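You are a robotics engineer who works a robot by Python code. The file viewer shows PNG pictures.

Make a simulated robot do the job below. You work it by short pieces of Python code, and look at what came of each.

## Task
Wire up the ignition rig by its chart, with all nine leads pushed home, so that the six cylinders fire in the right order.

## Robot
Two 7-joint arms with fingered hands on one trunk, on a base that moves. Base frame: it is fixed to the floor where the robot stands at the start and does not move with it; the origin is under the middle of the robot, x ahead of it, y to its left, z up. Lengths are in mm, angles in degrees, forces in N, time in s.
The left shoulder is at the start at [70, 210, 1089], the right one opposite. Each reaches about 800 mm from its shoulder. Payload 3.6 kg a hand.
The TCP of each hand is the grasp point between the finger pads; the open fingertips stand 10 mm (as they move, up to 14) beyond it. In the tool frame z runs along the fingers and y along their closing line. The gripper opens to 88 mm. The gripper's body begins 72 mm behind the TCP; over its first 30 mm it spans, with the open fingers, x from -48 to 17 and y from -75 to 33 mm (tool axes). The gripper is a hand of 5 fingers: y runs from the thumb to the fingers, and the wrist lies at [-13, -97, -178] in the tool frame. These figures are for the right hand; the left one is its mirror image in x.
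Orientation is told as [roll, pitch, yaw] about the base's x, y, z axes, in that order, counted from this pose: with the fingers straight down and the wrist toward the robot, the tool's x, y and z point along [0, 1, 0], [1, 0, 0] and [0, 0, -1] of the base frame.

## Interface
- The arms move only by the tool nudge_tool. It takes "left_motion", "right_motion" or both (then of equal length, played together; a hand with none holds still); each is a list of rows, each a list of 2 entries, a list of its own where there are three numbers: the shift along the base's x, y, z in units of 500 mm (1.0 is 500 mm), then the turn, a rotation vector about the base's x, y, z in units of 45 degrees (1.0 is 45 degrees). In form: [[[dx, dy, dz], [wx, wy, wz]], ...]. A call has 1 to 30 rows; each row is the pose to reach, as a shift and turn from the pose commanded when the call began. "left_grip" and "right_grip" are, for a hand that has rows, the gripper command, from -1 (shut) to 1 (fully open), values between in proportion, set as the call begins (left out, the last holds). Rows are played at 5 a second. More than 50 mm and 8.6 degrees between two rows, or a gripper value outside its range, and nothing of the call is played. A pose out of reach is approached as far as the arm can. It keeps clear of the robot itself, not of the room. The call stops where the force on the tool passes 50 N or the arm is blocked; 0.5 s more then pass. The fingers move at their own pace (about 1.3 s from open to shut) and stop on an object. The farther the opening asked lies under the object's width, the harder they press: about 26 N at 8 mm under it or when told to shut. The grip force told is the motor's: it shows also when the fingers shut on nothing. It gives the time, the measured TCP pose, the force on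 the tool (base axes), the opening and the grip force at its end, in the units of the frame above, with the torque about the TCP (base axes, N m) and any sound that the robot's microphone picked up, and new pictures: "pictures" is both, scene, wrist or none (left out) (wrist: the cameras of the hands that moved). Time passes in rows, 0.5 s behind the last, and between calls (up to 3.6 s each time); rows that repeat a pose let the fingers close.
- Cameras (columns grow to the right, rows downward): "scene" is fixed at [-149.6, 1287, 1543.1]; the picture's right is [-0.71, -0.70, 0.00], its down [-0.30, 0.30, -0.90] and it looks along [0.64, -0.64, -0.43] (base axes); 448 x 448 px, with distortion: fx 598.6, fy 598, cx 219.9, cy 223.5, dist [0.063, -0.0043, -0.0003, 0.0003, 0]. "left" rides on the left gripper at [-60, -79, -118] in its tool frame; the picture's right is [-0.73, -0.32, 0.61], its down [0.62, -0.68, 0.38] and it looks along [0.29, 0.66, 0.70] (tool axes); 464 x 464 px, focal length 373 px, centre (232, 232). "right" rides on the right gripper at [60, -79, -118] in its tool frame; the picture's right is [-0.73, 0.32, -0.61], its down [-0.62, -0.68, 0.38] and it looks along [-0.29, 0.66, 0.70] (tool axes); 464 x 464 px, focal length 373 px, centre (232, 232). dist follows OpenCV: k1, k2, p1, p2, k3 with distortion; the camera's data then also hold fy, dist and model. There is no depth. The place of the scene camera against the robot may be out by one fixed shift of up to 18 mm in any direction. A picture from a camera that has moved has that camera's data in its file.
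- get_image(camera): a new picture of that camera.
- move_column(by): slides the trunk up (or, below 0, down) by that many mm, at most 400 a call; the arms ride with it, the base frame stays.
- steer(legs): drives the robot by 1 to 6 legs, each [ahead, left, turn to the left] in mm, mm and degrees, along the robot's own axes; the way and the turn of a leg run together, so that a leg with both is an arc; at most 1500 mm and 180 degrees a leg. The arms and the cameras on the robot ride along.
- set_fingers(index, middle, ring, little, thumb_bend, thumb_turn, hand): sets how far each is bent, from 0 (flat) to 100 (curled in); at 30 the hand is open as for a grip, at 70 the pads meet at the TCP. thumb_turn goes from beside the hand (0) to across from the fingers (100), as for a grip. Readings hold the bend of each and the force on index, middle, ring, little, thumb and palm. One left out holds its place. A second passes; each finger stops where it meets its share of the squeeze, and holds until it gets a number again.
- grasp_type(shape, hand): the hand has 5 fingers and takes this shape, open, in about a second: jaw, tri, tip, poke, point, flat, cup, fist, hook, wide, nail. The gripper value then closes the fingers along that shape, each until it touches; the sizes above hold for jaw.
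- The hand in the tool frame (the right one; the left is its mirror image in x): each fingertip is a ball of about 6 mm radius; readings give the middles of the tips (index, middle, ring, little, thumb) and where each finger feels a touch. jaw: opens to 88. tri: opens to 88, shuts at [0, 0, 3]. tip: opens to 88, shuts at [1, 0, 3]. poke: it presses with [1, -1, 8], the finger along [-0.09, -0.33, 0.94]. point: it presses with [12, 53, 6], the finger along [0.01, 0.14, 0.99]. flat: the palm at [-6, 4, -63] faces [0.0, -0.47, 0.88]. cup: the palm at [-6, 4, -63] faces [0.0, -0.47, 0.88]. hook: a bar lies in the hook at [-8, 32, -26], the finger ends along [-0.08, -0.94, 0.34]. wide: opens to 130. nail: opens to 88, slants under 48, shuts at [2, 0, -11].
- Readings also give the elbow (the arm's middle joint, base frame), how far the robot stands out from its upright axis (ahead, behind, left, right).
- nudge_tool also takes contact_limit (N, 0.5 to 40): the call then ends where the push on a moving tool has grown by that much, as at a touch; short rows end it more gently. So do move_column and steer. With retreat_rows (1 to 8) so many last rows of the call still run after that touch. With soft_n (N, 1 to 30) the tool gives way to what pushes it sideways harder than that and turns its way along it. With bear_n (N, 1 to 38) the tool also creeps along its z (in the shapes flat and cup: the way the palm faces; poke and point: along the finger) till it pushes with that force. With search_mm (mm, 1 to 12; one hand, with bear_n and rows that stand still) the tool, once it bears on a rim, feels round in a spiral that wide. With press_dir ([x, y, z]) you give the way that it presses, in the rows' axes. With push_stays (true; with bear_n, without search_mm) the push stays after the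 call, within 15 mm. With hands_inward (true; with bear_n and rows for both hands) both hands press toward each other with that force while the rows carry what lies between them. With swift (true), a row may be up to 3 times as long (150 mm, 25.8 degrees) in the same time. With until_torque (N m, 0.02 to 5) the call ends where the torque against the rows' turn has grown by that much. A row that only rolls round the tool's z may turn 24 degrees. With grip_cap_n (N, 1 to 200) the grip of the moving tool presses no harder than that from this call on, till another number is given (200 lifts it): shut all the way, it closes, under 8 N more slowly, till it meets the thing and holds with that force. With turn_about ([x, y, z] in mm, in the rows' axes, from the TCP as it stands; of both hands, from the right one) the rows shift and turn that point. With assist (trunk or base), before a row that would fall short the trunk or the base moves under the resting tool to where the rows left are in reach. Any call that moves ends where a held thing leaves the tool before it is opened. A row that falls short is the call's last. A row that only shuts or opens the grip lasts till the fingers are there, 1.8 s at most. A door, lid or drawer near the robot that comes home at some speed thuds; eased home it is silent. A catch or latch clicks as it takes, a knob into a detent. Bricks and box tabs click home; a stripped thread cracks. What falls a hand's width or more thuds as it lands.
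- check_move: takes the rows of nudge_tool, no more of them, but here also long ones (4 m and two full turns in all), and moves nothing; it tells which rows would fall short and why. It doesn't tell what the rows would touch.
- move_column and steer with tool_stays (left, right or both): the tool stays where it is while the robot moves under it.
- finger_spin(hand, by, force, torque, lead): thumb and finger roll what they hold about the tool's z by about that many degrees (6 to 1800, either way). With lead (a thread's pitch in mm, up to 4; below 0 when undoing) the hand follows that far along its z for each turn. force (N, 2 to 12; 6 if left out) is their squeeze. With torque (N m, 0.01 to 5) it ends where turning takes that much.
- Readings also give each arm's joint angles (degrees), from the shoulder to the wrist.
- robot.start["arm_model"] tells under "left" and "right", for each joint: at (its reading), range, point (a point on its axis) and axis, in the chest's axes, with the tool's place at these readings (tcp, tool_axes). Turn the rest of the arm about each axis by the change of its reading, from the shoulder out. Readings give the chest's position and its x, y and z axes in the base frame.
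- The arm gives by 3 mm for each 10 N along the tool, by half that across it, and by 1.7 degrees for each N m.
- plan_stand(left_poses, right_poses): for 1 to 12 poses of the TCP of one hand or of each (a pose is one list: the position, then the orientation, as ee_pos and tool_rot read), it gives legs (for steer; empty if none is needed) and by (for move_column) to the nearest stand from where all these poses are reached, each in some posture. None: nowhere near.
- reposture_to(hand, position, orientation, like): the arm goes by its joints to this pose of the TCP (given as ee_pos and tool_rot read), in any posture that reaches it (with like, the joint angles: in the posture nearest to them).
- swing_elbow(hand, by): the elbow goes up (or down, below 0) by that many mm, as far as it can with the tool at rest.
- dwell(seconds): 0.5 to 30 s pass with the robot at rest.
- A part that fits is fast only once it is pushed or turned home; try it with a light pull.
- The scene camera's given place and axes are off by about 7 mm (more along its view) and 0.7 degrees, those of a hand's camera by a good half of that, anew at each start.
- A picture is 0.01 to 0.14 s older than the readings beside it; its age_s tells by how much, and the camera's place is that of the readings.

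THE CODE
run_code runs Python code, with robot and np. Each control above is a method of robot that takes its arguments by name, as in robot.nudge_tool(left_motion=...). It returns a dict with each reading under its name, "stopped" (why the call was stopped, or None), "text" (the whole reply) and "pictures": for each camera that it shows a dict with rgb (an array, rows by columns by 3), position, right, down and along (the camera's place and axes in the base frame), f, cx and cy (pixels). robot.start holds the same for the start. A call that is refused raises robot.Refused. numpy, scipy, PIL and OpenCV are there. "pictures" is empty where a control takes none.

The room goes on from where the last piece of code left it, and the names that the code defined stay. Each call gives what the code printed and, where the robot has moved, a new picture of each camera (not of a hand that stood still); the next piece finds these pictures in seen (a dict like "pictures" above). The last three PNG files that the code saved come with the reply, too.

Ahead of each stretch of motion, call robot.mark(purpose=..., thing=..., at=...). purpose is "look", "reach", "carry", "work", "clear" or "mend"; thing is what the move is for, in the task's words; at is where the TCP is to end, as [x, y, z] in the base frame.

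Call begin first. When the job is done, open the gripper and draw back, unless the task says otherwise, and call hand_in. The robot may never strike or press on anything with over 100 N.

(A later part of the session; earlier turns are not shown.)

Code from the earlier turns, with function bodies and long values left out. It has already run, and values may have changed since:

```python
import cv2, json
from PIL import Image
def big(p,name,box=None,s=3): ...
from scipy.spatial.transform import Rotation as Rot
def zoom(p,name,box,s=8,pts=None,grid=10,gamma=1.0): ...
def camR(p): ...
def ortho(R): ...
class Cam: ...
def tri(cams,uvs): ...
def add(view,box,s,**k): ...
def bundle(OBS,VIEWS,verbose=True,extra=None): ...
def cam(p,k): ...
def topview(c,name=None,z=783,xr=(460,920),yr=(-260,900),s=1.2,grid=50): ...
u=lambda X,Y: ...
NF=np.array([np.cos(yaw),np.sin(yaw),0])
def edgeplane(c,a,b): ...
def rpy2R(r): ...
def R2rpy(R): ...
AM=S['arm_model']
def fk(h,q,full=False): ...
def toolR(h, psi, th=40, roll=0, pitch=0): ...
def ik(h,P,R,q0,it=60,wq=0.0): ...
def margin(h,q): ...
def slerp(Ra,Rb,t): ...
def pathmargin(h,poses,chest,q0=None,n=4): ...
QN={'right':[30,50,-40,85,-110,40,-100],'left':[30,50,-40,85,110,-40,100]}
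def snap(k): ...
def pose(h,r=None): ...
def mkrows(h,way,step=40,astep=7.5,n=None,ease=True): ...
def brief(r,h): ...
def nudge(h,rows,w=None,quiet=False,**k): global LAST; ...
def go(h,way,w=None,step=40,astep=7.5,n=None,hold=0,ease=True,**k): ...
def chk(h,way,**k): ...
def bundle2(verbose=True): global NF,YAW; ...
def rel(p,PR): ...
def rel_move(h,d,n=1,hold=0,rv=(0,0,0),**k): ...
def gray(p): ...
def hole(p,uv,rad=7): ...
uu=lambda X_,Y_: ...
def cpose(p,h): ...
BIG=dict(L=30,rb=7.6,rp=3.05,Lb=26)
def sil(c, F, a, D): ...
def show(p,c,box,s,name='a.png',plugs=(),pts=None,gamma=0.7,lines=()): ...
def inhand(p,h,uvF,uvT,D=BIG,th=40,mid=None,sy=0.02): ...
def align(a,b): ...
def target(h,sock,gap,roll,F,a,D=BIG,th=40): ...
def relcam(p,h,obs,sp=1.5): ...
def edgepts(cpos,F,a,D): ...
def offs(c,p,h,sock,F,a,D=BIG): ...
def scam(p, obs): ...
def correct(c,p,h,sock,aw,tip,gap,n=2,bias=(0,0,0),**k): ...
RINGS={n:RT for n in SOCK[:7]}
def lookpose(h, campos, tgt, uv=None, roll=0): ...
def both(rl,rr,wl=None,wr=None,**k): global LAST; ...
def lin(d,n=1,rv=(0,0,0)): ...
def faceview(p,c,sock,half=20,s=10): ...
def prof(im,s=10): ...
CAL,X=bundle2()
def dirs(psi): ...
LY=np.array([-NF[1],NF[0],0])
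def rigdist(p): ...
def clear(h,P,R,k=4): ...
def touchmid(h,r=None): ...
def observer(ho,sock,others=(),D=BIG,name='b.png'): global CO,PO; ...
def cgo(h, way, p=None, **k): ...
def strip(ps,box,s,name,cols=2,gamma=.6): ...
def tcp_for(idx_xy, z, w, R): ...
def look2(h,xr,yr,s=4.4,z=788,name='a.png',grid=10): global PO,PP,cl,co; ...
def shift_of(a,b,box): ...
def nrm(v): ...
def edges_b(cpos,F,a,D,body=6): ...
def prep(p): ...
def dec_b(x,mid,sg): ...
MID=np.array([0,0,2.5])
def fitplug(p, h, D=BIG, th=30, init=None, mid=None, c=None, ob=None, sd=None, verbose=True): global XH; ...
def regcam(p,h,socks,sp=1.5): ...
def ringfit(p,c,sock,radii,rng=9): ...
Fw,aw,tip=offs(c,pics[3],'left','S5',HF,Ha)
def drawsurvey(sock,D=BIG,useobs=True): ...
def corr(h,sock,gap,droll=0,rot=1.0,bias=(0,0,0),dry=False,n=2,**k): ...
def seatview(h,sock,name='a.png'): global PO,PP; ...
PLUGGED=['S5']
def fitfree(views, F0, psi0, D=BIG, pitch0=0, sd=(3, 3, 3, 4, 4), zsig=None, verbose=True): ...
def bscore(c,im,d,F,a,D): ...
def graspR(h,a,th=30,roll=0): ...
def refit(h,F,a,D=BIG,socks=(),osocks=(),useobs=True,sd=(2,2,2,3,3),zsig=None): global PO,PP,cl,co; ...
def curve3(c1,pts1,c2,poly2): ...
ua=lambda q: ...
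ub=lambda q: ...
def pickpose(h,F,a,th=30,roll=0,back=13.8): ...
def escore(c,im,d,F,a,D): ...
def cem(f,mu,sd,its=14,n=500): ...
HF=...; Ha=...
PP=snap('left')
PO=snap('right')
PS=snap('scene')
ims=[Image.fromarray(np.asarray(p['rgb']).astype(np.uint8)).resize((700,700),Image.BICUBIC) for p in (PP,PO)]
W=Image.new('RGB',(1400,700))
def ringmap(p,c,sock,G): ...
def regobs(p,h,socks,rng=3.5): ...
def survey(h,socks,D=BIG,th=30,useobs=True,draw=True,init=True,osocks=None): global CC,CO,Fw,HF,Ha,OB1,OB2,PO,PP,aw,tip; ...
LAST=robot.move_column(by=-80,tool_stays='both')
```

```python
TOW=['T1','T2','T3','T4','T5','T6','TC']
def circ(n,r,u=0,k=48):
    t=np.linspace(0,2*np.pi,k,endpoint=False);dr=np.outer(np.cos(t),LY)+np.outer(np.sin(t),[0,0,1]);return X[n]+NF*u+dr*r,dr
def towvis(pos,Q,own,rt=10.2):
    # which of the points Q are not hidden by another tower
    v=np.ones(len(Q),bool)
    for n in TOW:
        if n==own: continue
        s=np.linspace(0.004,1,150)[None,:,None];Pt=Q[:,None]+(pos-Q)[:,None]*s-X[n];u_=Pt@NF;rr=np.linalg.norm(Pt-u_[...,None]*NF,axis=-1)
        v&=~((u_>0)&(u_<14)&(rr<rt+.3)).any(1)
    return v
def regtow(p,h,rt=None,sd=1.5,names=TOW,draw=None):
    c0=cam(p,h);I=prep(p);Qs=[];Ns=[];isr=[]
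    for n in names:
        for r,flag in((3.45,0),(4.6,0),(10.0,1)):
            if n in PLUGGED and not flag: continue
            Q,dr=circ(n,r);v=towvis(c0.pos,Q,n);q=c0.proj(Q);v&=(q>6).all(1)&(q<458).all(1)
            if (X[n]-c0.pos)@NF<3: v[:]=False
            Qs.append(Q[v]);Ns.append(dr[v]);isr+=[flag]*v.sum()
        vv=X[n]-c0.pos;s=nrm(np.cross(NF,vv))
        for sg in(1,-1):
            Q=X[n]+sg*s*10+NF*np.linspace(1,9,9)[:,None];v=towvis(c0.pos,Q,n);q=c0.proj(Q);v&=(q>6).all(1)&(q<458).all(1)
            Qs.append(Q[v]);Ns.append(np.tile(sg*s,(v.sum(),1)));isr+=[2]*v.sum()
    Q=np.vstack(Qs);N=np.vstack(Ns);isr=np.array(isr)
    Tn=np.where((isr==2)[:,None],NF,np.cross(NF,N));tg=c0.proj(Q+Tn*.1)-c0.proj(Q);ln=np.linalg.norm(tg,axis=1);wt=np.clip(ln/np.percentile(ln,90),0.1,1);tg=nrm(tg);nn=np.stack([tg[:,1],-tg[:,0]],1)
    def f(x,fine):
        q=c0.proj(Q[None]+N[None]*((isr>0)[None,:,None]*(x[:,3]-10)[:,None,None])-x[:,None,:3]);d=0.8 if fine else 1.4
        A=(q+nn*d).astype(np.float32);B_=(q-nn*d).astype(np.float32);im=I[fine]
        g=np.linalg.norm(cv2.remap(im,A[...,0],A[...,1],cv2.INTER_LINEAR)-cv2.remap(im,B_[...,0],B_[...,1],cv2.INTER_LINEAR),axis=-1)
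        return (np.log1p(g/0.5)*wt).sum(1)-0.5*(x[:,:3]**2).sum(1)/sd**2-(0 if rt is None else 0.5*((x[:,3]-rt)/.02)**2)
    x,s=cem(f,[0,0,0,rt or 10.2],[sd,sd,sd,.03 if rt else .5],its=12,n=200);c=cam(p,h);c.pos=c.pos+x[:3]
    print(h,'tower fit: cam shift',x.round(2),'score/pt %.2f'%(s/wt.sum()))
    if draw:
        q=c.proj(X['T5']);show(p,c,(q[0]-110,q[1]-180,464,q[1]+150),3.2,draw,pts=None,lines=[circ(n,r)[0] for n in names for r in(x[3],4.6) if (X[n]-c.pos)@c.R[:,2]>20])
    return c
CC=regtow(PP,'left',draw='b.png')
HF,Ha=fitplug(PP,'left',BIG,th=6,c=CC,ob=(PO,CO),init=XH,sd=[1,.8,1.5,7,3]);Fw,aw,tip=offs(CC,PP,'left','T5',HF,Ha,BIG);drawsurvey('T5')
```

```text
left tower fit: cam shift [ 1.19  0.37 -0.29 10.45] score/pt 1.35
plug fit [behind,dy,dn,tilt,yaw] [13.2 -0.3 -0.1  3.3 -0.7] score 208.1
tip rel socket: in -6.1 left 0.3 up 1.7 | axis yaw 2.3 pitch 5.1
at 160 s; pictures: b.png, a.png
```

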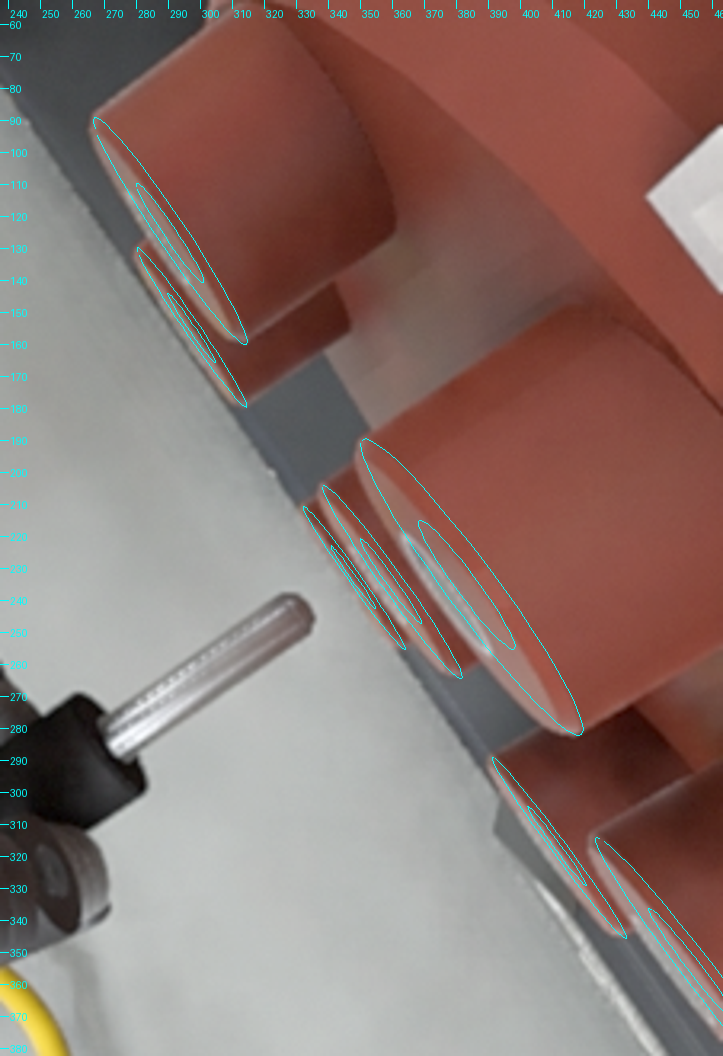

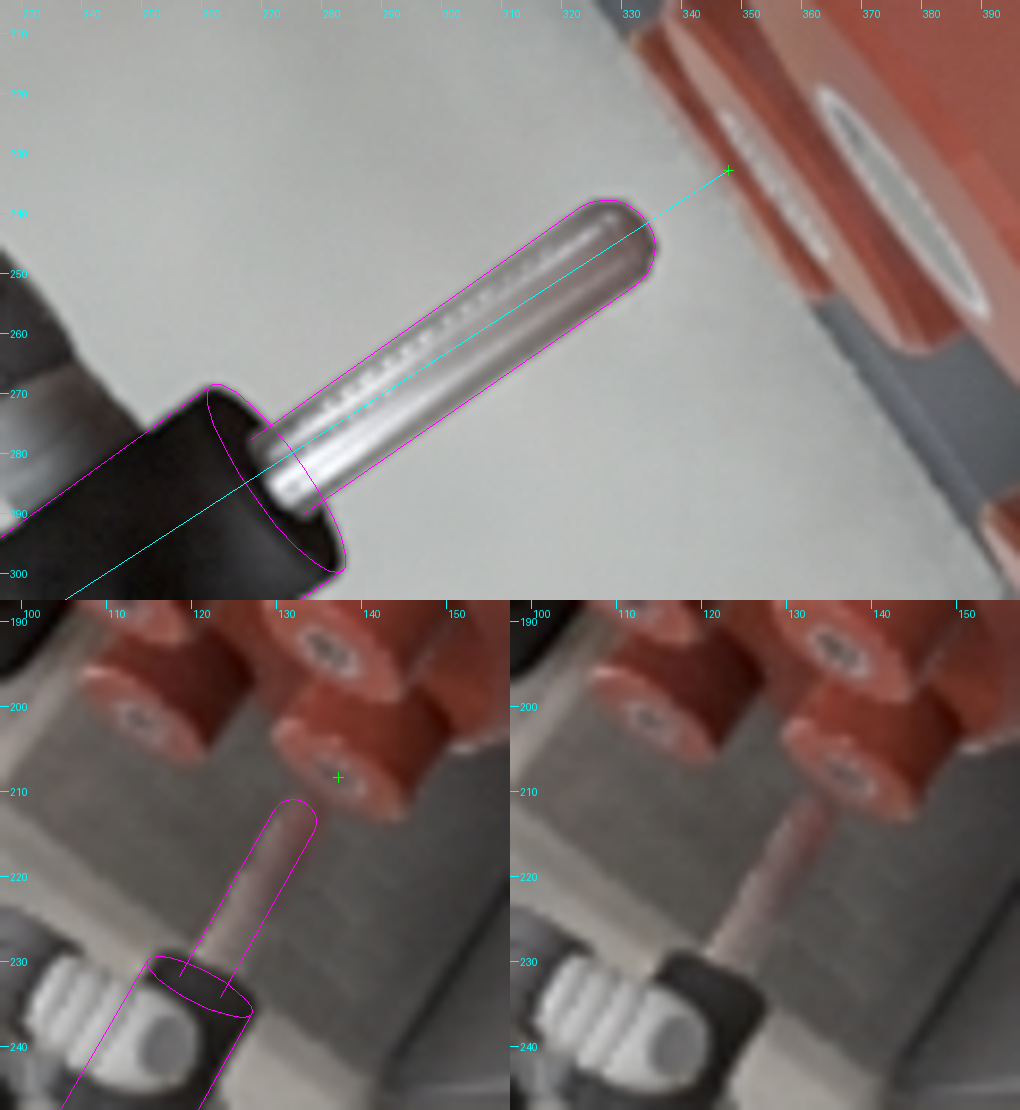

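```python
rel_move('left',NF*4.2-LY*0.2+np.array([0,0,-1.3]),n=2)
def survey(h,socks,D=BIG,th=30,useobs=True,draw=True,init=True,osocks=None,tow=False):
    global PP,CC,PO,CO,Fw,aw,tip,HF,Ha,OB1,OB2
    ho='right' if h=='left' else 'left';sock=socks[0]
    PP=snap(h);PO=snap(ho) if useobs else None
    if tow: CC=regtow(PP,h,rt=10.45,sd=2)
    else: CC,OB1=regcam(PP,h,[s for s in socks if s not in PLUGGED])
    if useobs: CO,OB2=regobs(PO,ho,osocks or socks)
    HF,Ha=fitplug(PP,h,D,th=th,c=CC,init=XH if init else None);Fw,aw,tip=offs(CC,PP,h,sock,HF,Ha,D)
    if useobs:
        HF,Ha=fitplug(PP,h,D,th=th,c=CC,ob=(PO,CO),init=XH,sd=[1,.8,1.5,7,3]);Fw,aw,tip=offs(CC,PP,h,sock,HF,Ha,D)
    if draw: drawsurvey(sock,D,useobs)
survey('left',['T5','T3','TC','T2','T6','T4'],th=5,tow=True)
```

```text
stop: None | t 161.3 pos [826.4, 279.6, 865.8] rot [-9.2, 34.8, 87.2] F [0.1, -0.1, -0.7] T [0.02, 0.02, 0.04] w 6.6 gf 11.0
  J [97.2, 49.4, -108.2, 51.7, 99.2, -75.5, 93.8] tips [-0.5, 10.1, 4.1] [0.8, -11.9, 3.3] ff [11.1, 0.1, 0.1, 0.1, 11.3, 0.1]
  > left_touch: [[-0.6, 7.0, 2.7], -, -, -, [1.6, -8.2, 3.3]]
  > left joints allow a turn about the tool's z of: [120.0, -10.0]
left tower fit: cam shift [-0.37 -0.24 -1.04 10.47] score/pt 1.51
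right joint shift [1.15 0.3 ] {'T5': np.float64(0.17), 'T3': np.float64(0.2), 'TC': np.float64(0.39), 'T2': np.float64(0.41), 'T6': np.float64(0.01), 'T4': np.float64(0.67)}
plug fit [behind,dy,dn,tilt,yaw] [13.2 -0.2  0.2  5.2  0.3] score 140.4
tip rel socket: in -1.5 left 0.9 up -1.9 | axis yaw 2.2 pitch 3.1
plug fit [behind,dy,dn,tilt,yaw] [13.3 -0.6 -0.5  2.5 -1.3] score 213.7
tip rel socket: in -1.7 left 1.1 up 1.3 | axis yaw 2.5 pitch 6.3
at 161 s; pictures: scene, left, a.png
```

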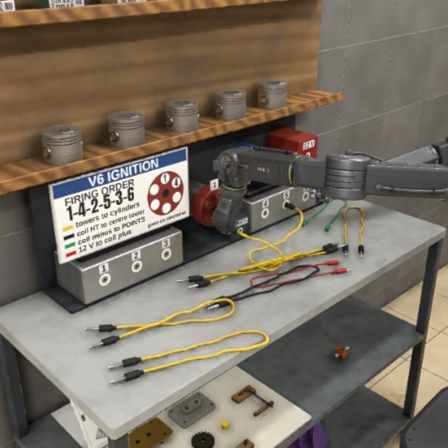

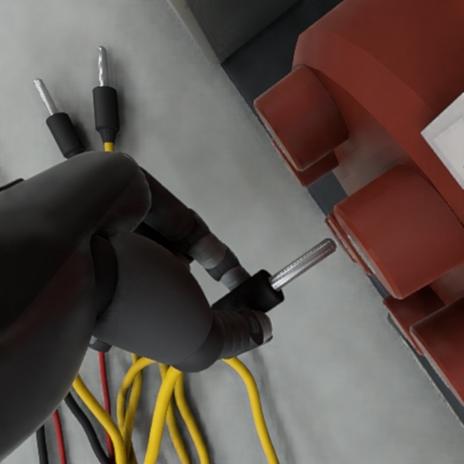

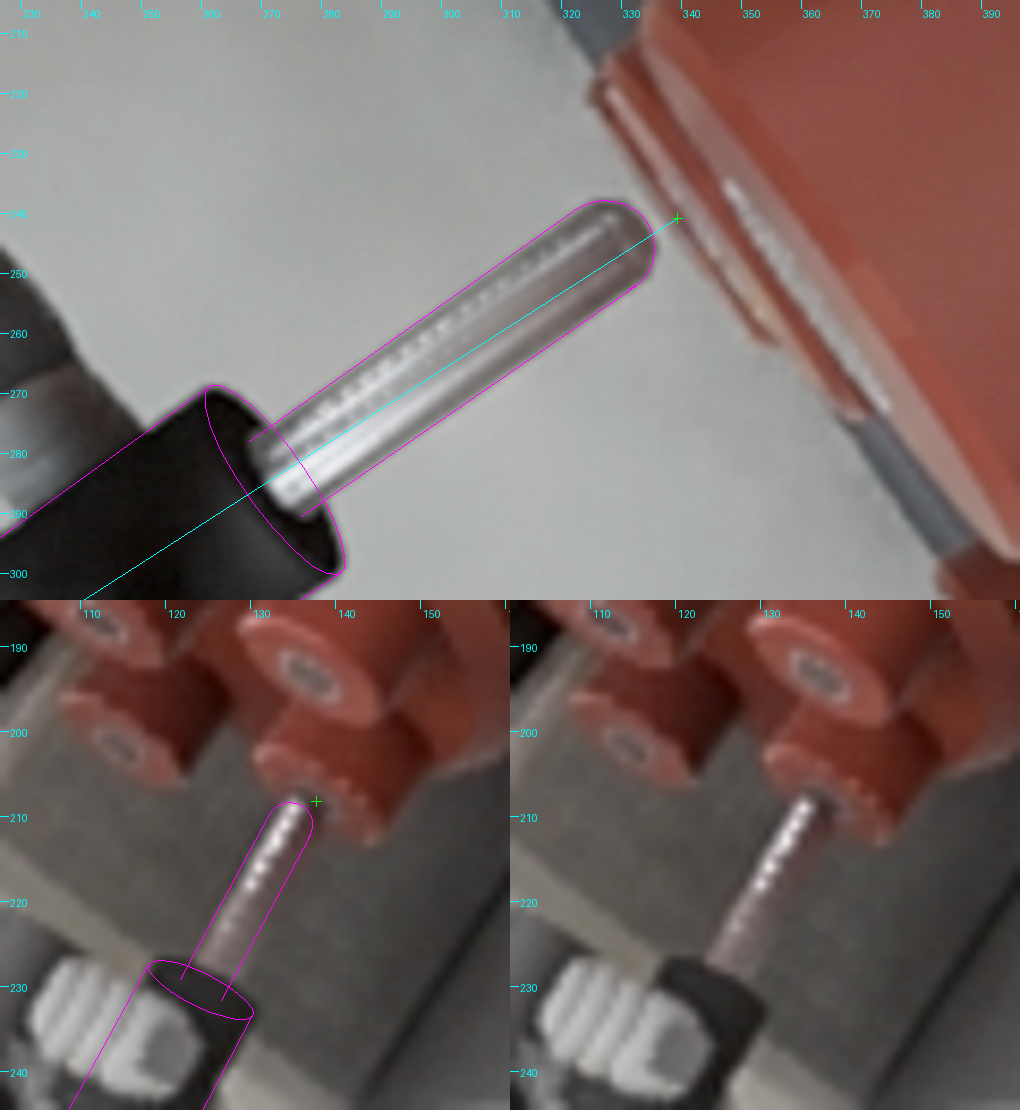

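```python
robot.mark(purpose='work',thing='push the yellow plug into tower 5',at=[857,278,866])
d0=-LY*1.0+np.array([0,0,-0.3])
nudge('left',lin(d0+NF*0.5)+[[((d0+NF*k+np.array([0,0,0.06*max(k-4,0)]))/500).tolist(),[0,0,0]] for k in(2.5,5,8,11)],contact_limit=3)
survey('left',['T5','T3','TC','T2','T6','T4'],th=5,tow=True)
```

```text
stop: None | t 162.7 pos [835.8, 277.1, 865.9] rot [-9.1, 34.9, 87.4] F [-1.2, 0.5, 0.3] T [-0.02, 0.01, 0.03] w 6.3 gf 10.7
  J [96.1, 46.6, -107.5, 47.0, 99.9, -75.9, 92.1] tips [-0.5, 10.1, 4.1] [0.1, -12.1, 3.2] ff [11.4, 0.0, 0.1, 0.0, 11.2, 0.1]
  > left_touch: [[-0.8, 6.3, 3.8], -, -, -, [0.9, -8.8, 3.1]]
  > left joints allow a turn about the tool's z of: [120.0, -10.0]
left tower fit: cam shift [ 0.64  0.29  0.4  10.45] score/pt 1.58
right joint shift [1.   0.85] {'T5': np.float64(0.18), 'T3': np.float64(0.18), 'TC': np.float64(0.21), 'T2': np.float64(0.56), 'T6': np.float64(0.0), 'T4': np.float64(0.77)}
plug fit [behind,dy,dn,tilt,yaw] [12.6  0.   0.2 -2.9 -2.8] score 99.6
tip rel socket: in 6.7 left 0.7 up 5.2 | axis yaw 4.2 pitch 11.5
plug fit [behind,dy,dn,tilt,yaw] [11.4  1.4  2.6 -6.5 -4.6] score 147.0
tip rel socket: in 5.6 left 0.8 up 5.1 | axis yaw 4.7 pitch 15.5
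at 163 s; pictures: scene, left, a.png
```

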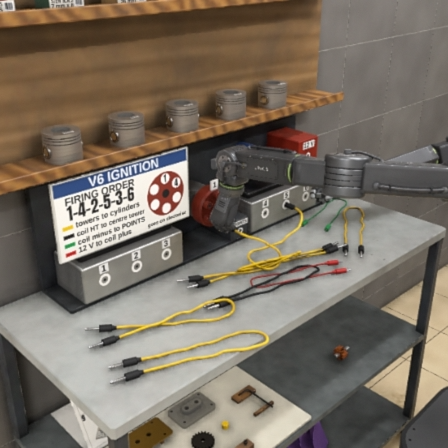

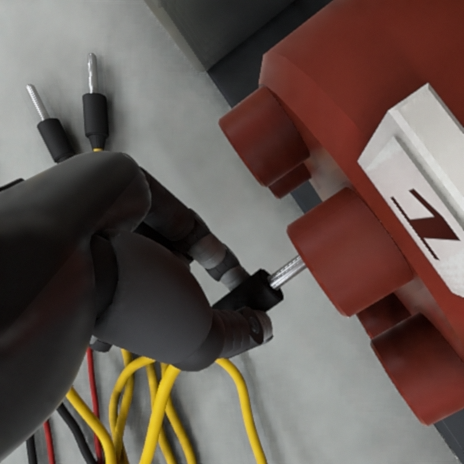

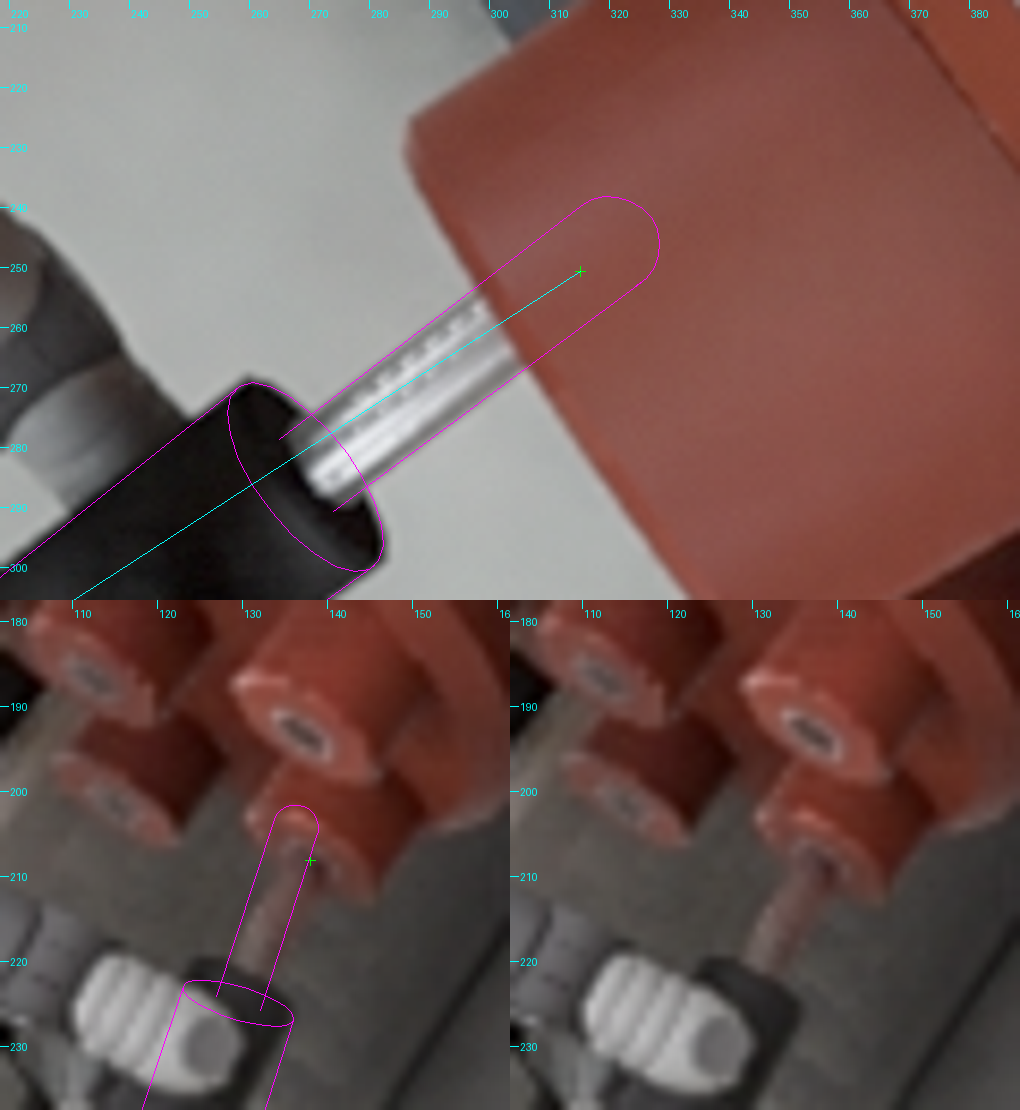

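```python
def axisgo(h,sock,depth,D=BIG,lean=0,n=3,back=13.4,c=None,**k):
    # bring the pinch onto the socket's axis, with the pin that deep; lean>0 tips the hand back about the pinch
    p=snap(h);P,R=cpose(p,h)
    if c is not None: P=P+c.pos-cam(p,h).pos
    M=P+R@MID;want=X[sock]+NF*(depth-D['L']-back)
    ax=R[:,1]*np.sign(np.cross(R[:,1],R[:,2])@NF);rv=ax*lean;Rc=Rot.from_rotvec(np.radians(rv)).as_matrix()
    d=want-Rc@R@MID-P;e=want-M;print('pinch move: in %.1f left %.1f up %.1f'%(e@NF,e@LY,e[2]),'turn',rv.round(1))
    return rel_move(h,d,n=n,rv=rv,**k)
axisgo('left','T5',18,lean=9,n=4,c=CC,contact_limit=5)
seatview('left','T5');P,R=cpose(PP,'left');print(clear('left',P+NF*12,R),(P+R@MID-X['T5'])@np.array([NF,LY,[0,0,1]]).T)
```

```text
pinch move: in 9.5 left 2.2 up 3.1 turn [-0.4 -7.4  5.1]
stop: stopped in row 3 (left hand): the force on the tool changed by as much as was asked; the commanded pose now lies on the row's line, as far along as the tool got | t 164.5 pos [836.6, 278.1, 867.0] rot [-11.6, 34.9, 87.5] F [-3.7, 1.0, 1.0] T [0.03, 0.01, 0.0] w 6.0 gf 11.2
  J [96.2, 48.3, -107.1, 50.0, 98.7, -73.7, 95.2] tips [-0.4, 9.6, 3.6] [1.1, -10.5, 3.0] ff [11.0, 0.0, 0.0, 0.0, 10.9, 0.0]
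  > left_touch: [[0.3, 7.4, 4.3], -, -, -, [0.6, -8.0, 3.2]]
  > left joints allow a turn about the tool's z of: [120.0, -10.0]
  > stopped in row 3 (left hand): the force on the tool changed by as much as was asked; the commanded pose now lies on the row's line, as far along as the tool got
[(12, 'pip1', 'tow'), (17, 'k1', 'tow'), (18, 'th1', 'tow'), (20, 'palm1', 'tow')] [-34.27226905  -2.45123096  -3.45524345]
at 164 s; pictures: scene, a.png
```

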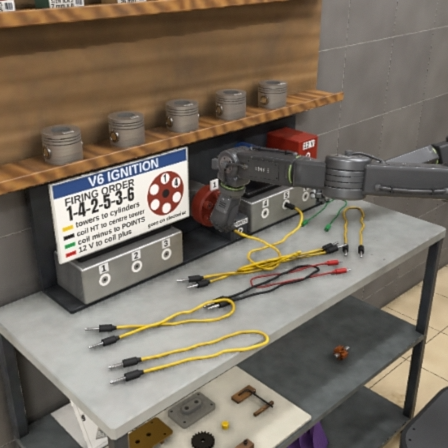

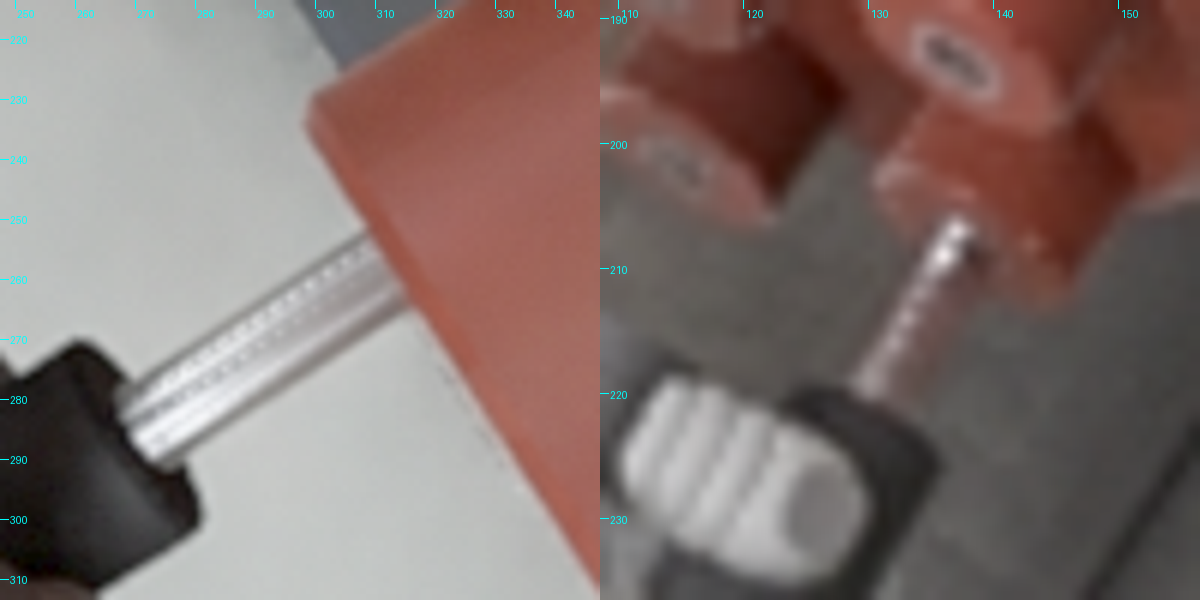

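```python
d0=LY*2.2+np.array([0,0,3.3])-NF*0.5
nudge('left',lin(d0,2)+[[((d0+NF*k)/500).tolist(),[0,0,0]] for k in(3,6,9.5)],contact_limit=7)
seatview('left','T5');P,R=cpose(PP,'left');print(clear('left',P+NF*12,R),(P+R@MID-X['T5'])@np.array([NF,LY,[0,0,1]]).T)
```

```text
stop: None | t 165.9 pos [846.3, 279.6, 868.2] rot [-11.5, 34.9, 87.5] F [-6.1, 0.0, 0.0] T [0.01, 0.01, 0.0] w 6.0 gf 10.8
  J [95.4, 45.6, -106.2, 44.8, 99.5, -74.5, 92.6] tips [-0.4, 9.6, 3.6] [1.1, -10.5, 3.0] ff [11.1, 0.0, 0.1, 0.0, 11.3, 0.0]
  > left_touch: [[-0.4, 6.1, 4.0], -, -, -, [1.3, -7.3, 2.9]]
  > left joints allow a turn about the tool's z of: [110.0, -10.0]
[(4, 'pip1', 'tow'), (9, 'th1', 'tow'), (10, 'k1', 'tow'), (11, 'palm1', 'tow')] [-25.45008393  -0.37643093  -1.10045163]
at 166 s; pictures: scene, left, a.png
```

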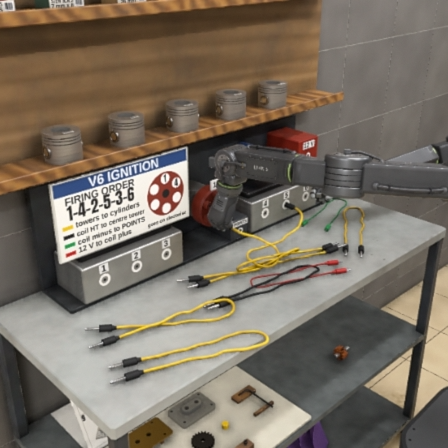

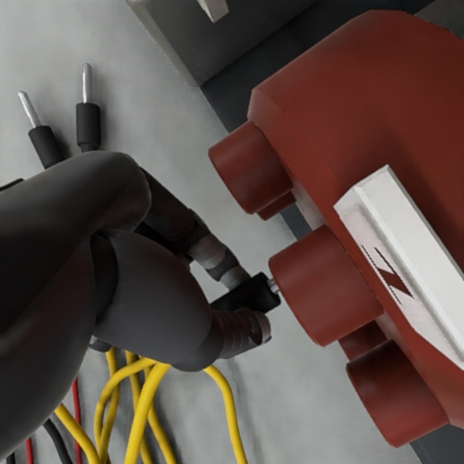

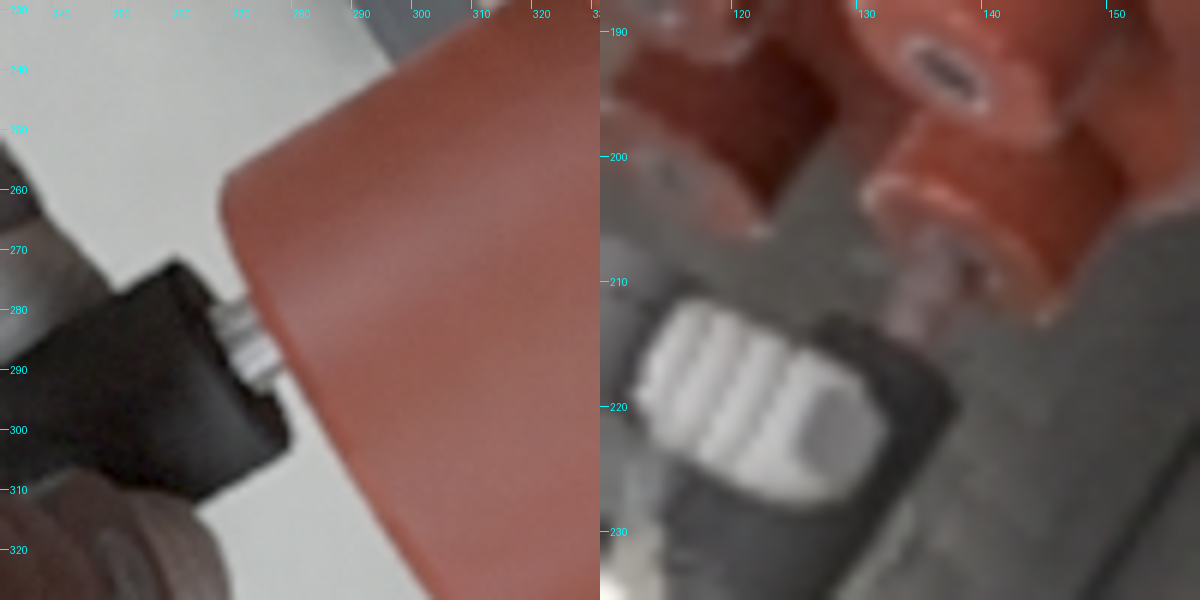

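```python
P,R=cpose(snap('left'),'left');ax=R[:,1]*np.sign(np.cross(R[:,1],R[:,2])@NF);rv=ax*11;Rc=Rot.from_rotvec(np.radians(rv)).as_matrix()
d=R@MID-Rc@R@MID+np.array([0,0,.8])+LY*.2
rel_move('left',d,n=3,rv=rv,contact_limit=6)
P,R=cpose(snap('left'),'left');print(clear('left',P+NF*12,R),(P+R@MID-X['T5'])@np.array([NF,LY,[0,0,1]]).T)
nudge('left',lin([0,0,0],2),w=0,grip_cap_n=22)
rel_move('left',NF*21,n=6,contact_limit=20)
print(LAST['text'][:400])
seatview('left','T5');P,R=cpose(PP,'left');print((P+R@MID-X['T5'])@np.array([NF,LY,[0,0,1]]).T)
```

```text
stop: None | t 167.1 pos [846.1, 279.7, 868.4] rot [-22.5, 34.7, 87.5] F [-6.0, -0.9, -1.4] T [-0.02, 0.06, 0.0] w 6.6 gf 10.7
  J [96.9, 54.6, -106.9, 61.8, 92.9, -64.4, 108.5] tips [-0.4, 9.6, 3.6] [1.1, -10.5, 3.0] ff [11.5, 0.0, 0.1, 0.1, 11.4, 0.0]
  > left_touch: [[-0.3, 6.5, 3.6], -, -, -, [0.9, -8.6, 3.2]]
  > left joints allow a turn about the tool's z of: [60.0, -30.0]
[(8, 'pip1', 'tow'), (17, 'th2', 'tow'), (18, 'k1', 'tow'), (20, 'th1', 'tow')] [-24.55755497  -0.30199735  -1.031765  ]
stop: None | t 167.8 pos [846.0, 279.9, 868.4] rot [-22.6, 34.8, 87.4] F [-5.3, -0.4, -1.8] T [-0.01, 0.1, -0.02] w 5.4 gf 21.6
  J [96.9, 54.7, -106.8, 61.9, 93.0, -64.3, 108.4] tips [-0.7, 10.7, 4.0] [0.4, -11.0, 3.0] ff [20.8, 0.0, 0.1, 0.0, 20.6, 0.0]
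  > left_touch: [[-1.1, 6.9, 4.8], -, -, -, [-0.7, -8.3, 3.0]]
  > left joints allow a turn about the tool's z of: [60.0, -30.0]
stop: None | t 169.5 pos [862.8, 280.8, 868.1] rot [-22.1, 34.8, 87.6] F [-21.0, -2.4, -1.0] T [-0.04, 0.18, 0.01] w 4.8 gf 21.3
  J [94.8, 49.5, -105.3, 52.8, 95.0, -65.2, 104.3] tips [-0.3, 10.6, 3.6] [3.1, -11.3, 2.1] ff [20.7, 0.0, 0.0, 0.0, 23.0, 0.1]
  > left_touch: [[0.3, 6.2, 3.7], -, -, -, [2.8, -7.4, 2.6]]
  > left joints allow a turn about the tool's z of: [60.0, -20.0]
  > heard: snap
time_s: 169.5
left_ee_pos: [862.8, 280.8, 868.1]
left_tool_rot: [-22.1, 34.8, 87.6]
left_wrist_force: [-21.0, -2.4, -1.0]
left_wrist_torque: [-0.04, 0.18, 0.01]
left_gripper_width: 4.8
left_gripper_force: 21.3
left_shape: tip
left_bend: [65.0, 100.0, 100.0, 100.0, 66.0, 100.0]
left_finger forces: [20.7, 0.0, 0.0, 0.0, 23.0, 0.1]
left_fingertips: [[-0.3, 10.6, 3.6], [7.5, -2.3, -50.2], [20.4, -4.2,
[-8.97396996  0.84536279 -0.24432318]
at 170 s; pictures: scene, left, a.png
```

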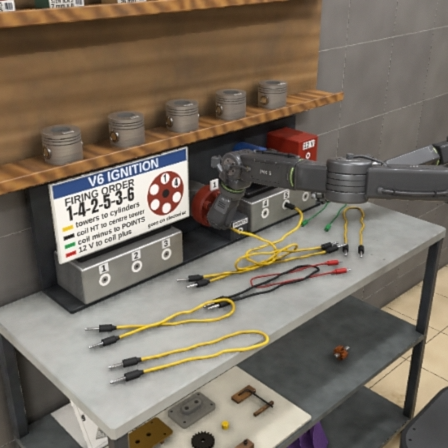

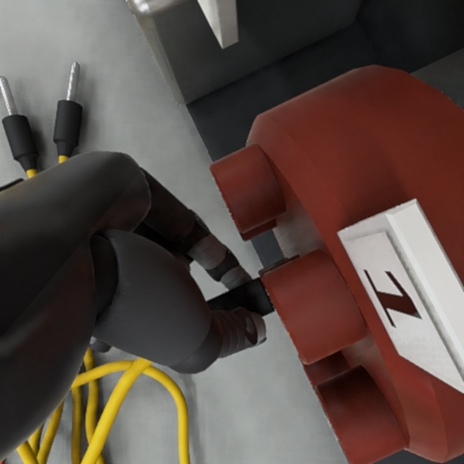

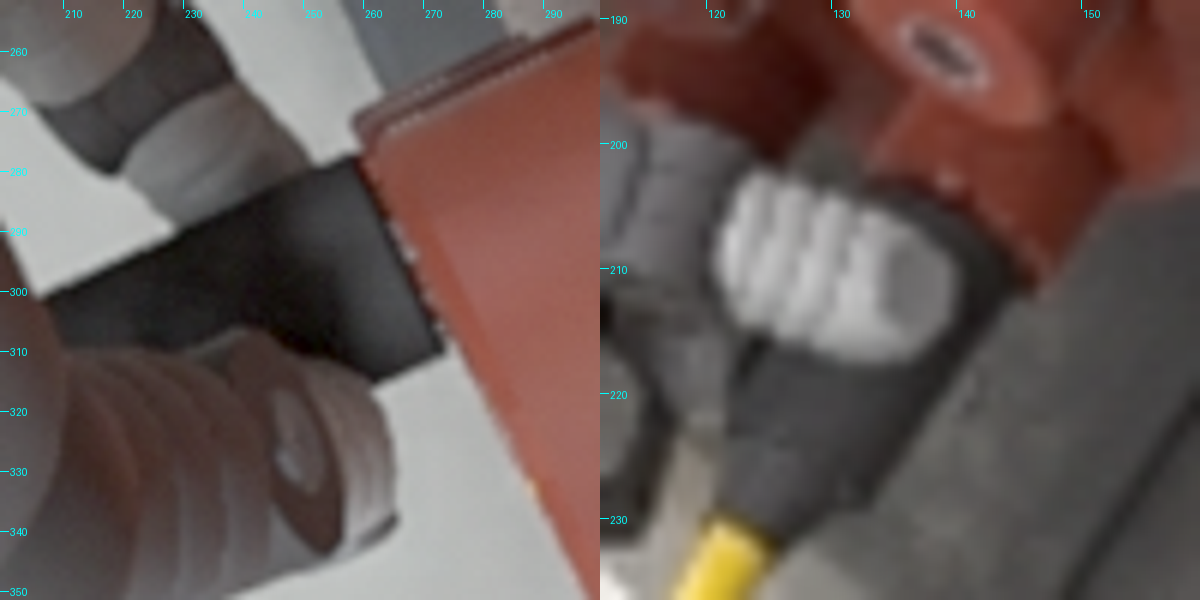

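```python
robot.mark(purpose='work',thing='light pull on the plug in tower 5',at=[855,280,868])
rel_move('left',-NF*8.5,n=2)
if LAST['left_wrist_force'][0]<2: rel_move('left',-NF*3,n=3,contact_limit=4)
seatview('left','T5');P,R=cpose(PP,'left');print((P+R@MID-X['T5'])@np.array([NF,LY,[0,0,1]]).T)
PLUGGED.append('T5')
Image.fromarray(np.asarray(PO['rgb']).astype(np.uint8)).resize((928,928),Image.BICUBIC).save('b.png')
```

```text
stop: None | t 170.3 pos [859.8, 279.3, 867.3] rot [-22.4, 34.7, 87.6] F [-5.8, 1.0, -0.9] T [0.04, 0.08, 0.07] w 4.5 gf 22.1
  J [95.5, 51.3, -105.5, 56.1, 93.9, -64.8, 106.0] tips [-0.3, 10.6, 3.6] [2.0, -11.3, 1.5] ff [21.6, 0.0, 0.1, 0.0, 20.6, 0.0]
  > left_touch: [[-0.5, 6.6, 4.3], -, -, -, [1.8, -7.3, 3.4]]
  > left joints allow a turn about the tool's z of: [60.0, -20.0]
stop: stopped in row 3 (left hand): the force on the tool changed by as much as was asked; the commanded pose now lies on the row's line, as far along as the tool got | t 172.0 pos [858.4, 279.3, 868.8] rot [-22.8, 34.8, 87.4] F [2.7, 0.8, -1.4] T [0.04, 0.03, 0.06] w 4.5 gf 21.9
  J [95.7, 52.1, -105.4, 57.5, 93.5, -64.6, 106.7] tips [-1.6, 10.5, 4.0] [2.0, -11.3, 1.5] ff [22.9, 0.0, 0.0, 0.0, 21.4, 0.1]
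  > left_touch: [[-0.7, 7.1, 4.2], -, -, -, [2.3, -6.8, 3.0]]
  > left joints allow a turn about the tool's z of: [60.0, -20.0]
  > stopped in row 3 (left hand): the force on the tool changed by as much as was asked; the commanded pose now lies on the row's line, as far along as the tool got
[-12.09168923  -0.44708181  -0.52633257]
at 172 s; pictures: scene, a.png, b.png
```

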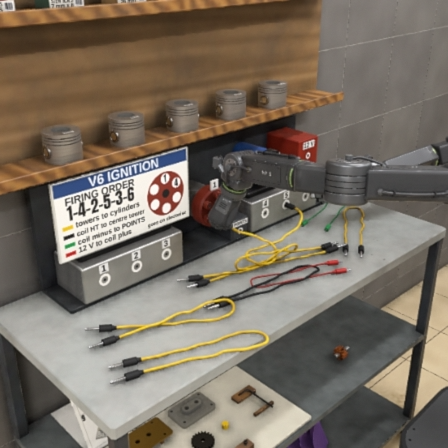

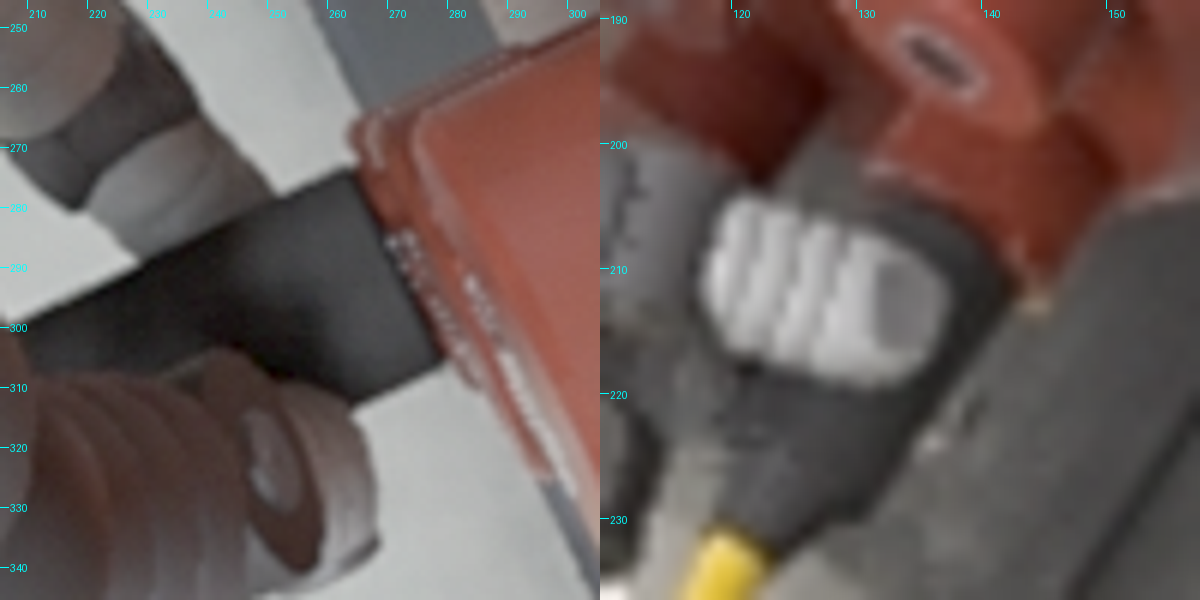

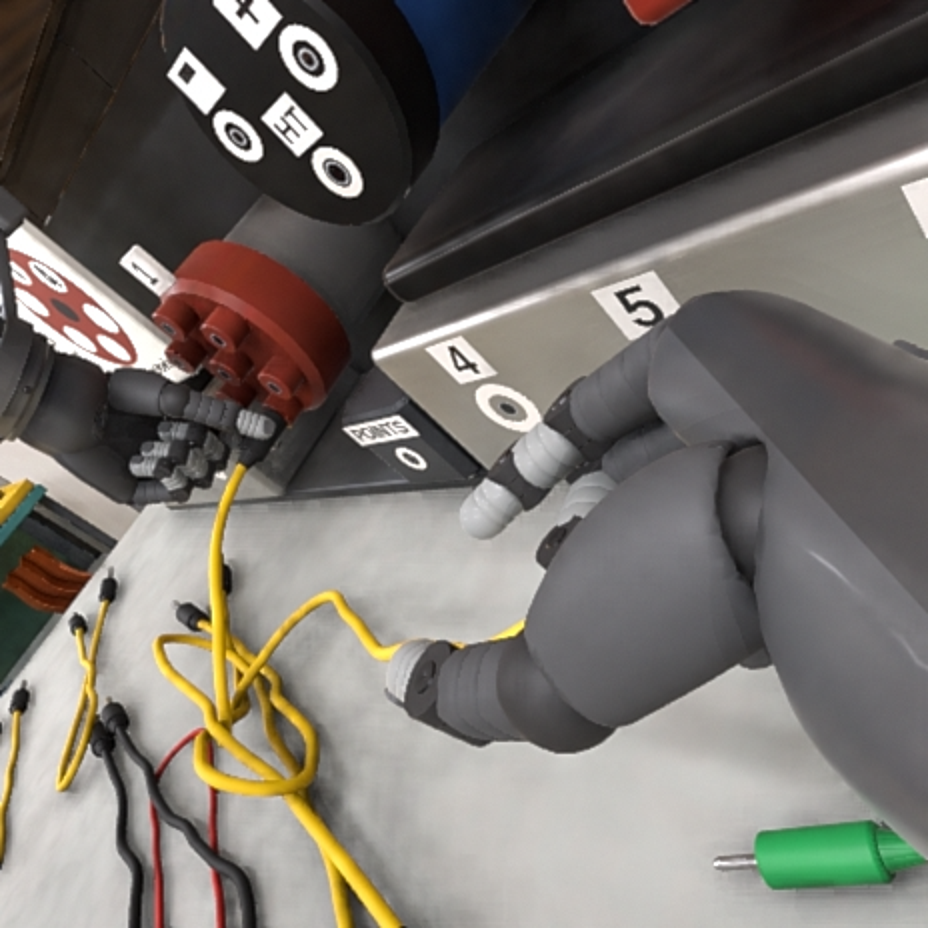

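```python
PS=snap('scene');cs=cam(PS,'scene')
topview(cs,'a.png',z=786,xr=(500,900),yr=(-280,520),s=1.7,grid=50)
zoom(PS,'b.png',(200,190,400,300),7)
print(QN); print(AM['left']['range'])
```

```text
{'right': [30, 50, -40, 85, -110, 40, -100], 'left': [30, 50, -40, 85, 110, -40, 100]}
[[-66.0, 170.0], [-23.0, 147.0], [-147.0, 147.0], [2.0, 144.0], [-164.0, 164.0], [-81.0, 81.0], [-172.0, 172.0]]
at 172 s; pictures: a.png, b.png
```

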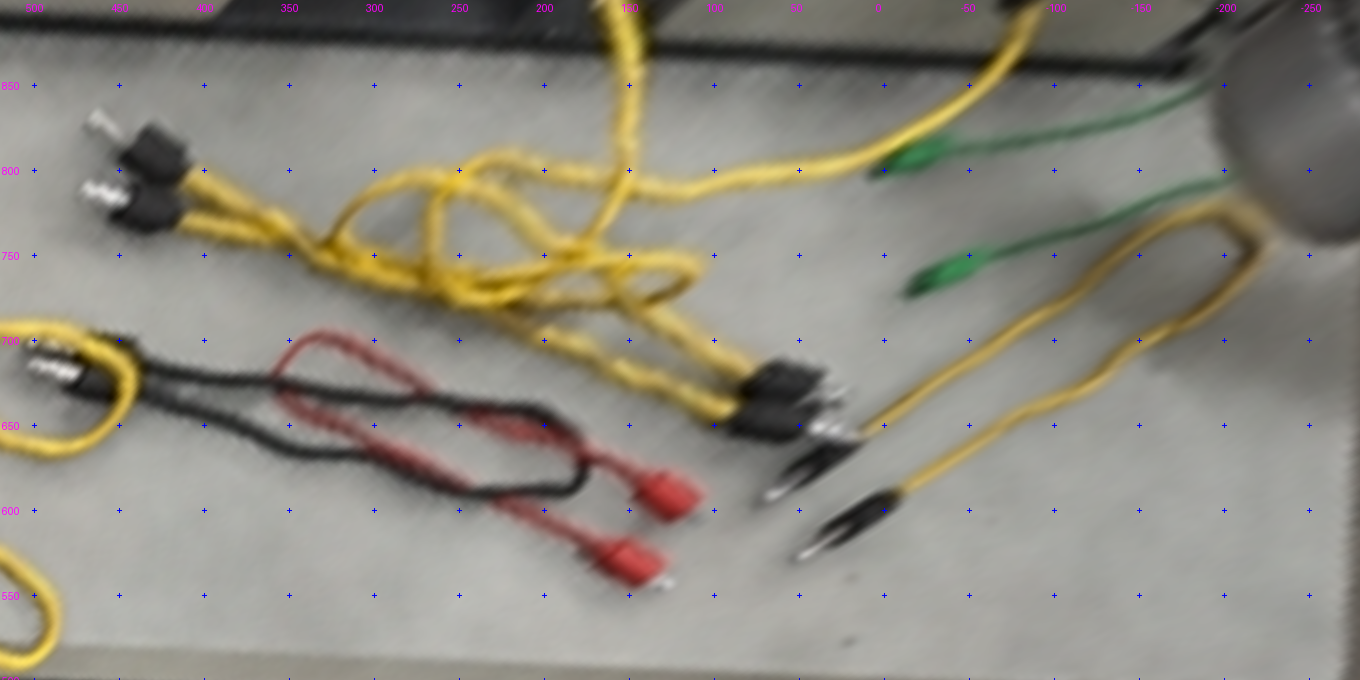

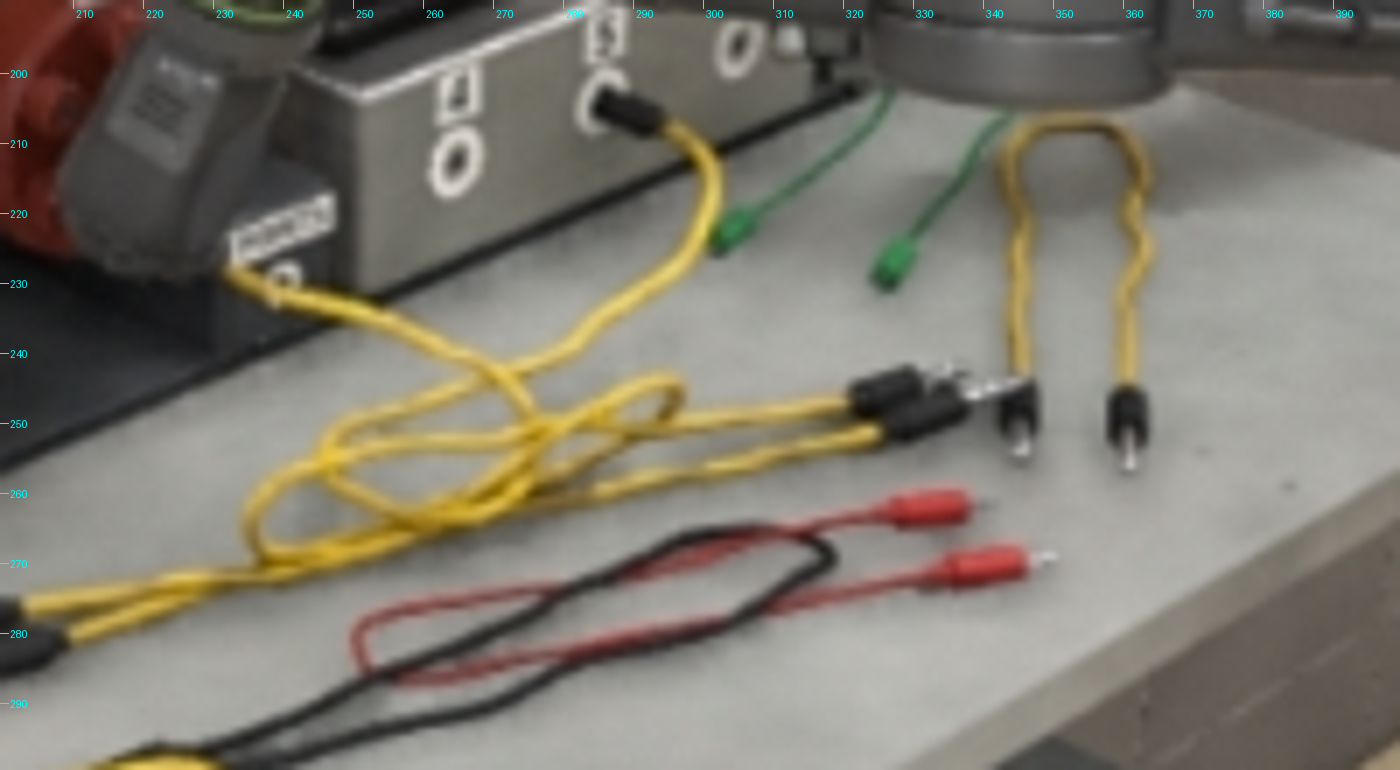

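```python
Po,Ro=lookpose('right',np.array([690,-225,955.]),[765,75,812]);print(Po.round(),R2rpy(Ro),clear('right',Po,Ro))
P,R=pose('left');z=R[:,2]
Re=toolR('left',-112,30);Pe=np.array([676,75,862.])
wayL=[(P-z*45-NF*8,R),(np.array([775,250,925.]),slerp(R,Re,.3)),(np.array([700,130,900.]),slerp(R,Re,.8)),(Pe,Re)]
chk('left',wayL);chk('right',[(Po,Ro)])
ch=np.array(LAST['chest position'])
for m in pathmargin('left',[(P,R)]+wayL+[(Pe-[0,0,70],Re),(np.array([760,80,850.]),toolR('left',-50,30,10)),(np.array([815,100,840.]),toolR('left',YAW,30,25))],ch,LAST['left_joint angles']): print(m)
```

```text
[ 713. -117.  848.] [72.41571245 12.09001551 19.42419583] [(31, 'k4', 'table'), (33, 'pip4', 'table'), (42, 'pip3', 'table'), (44, 'k3', 'table')]
every row is in reach
left fingertips at the last pose, as now bent (base frame): [[683.0, 69.0, 859.0], [685.0, 105.0, 902.0], [688.0, 119.0, 900.0], [691.0, 129.0, 898.0], [665.0, 80.0, 860.0]]
every row is in reach
right fingertips at the last pose, as now bent (base frame): [[730.0, -108.0, 842.0], [724.0, -156.0, 854.0], [723.0, -169.0, 844.0], [723.0, -177.0, 836.0], [691.0, -124.0, 852.0]]
(np.float64(13.626458359951712), array([ 90.,  52., -96.,  56.,  89., -67., 106.]))
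(np.float64(10.184018872386957), array([ 95.,  58., -98.,  61.,  89., -71., 105.]))
(np.float64(17.55815898459496), array([ 89.,  74., -86.,  89.,  87., -63.,  84.]))
(np.float64(33.554022277070594), array([ 66.,  80., -69., 109.,  99., -47.,  36.]))
(np.float64(31.963222239350003), array([ 52.,  74., -60., 112., 100., -46.,  15.]))
(np.float64(36.6061848927864), array([ 39.,  70., -54., 107.,  95., -41.,   9.]))
(np.float64(13.861902095617097), array([ 65.,  62., -72., 114.,  47., -67., 109.]))
(np.float64(5.011741974554724), array([ 87.,  49., -97.,  96.,  59., -76., 157.]))
at 172 s; pictures: scene
```

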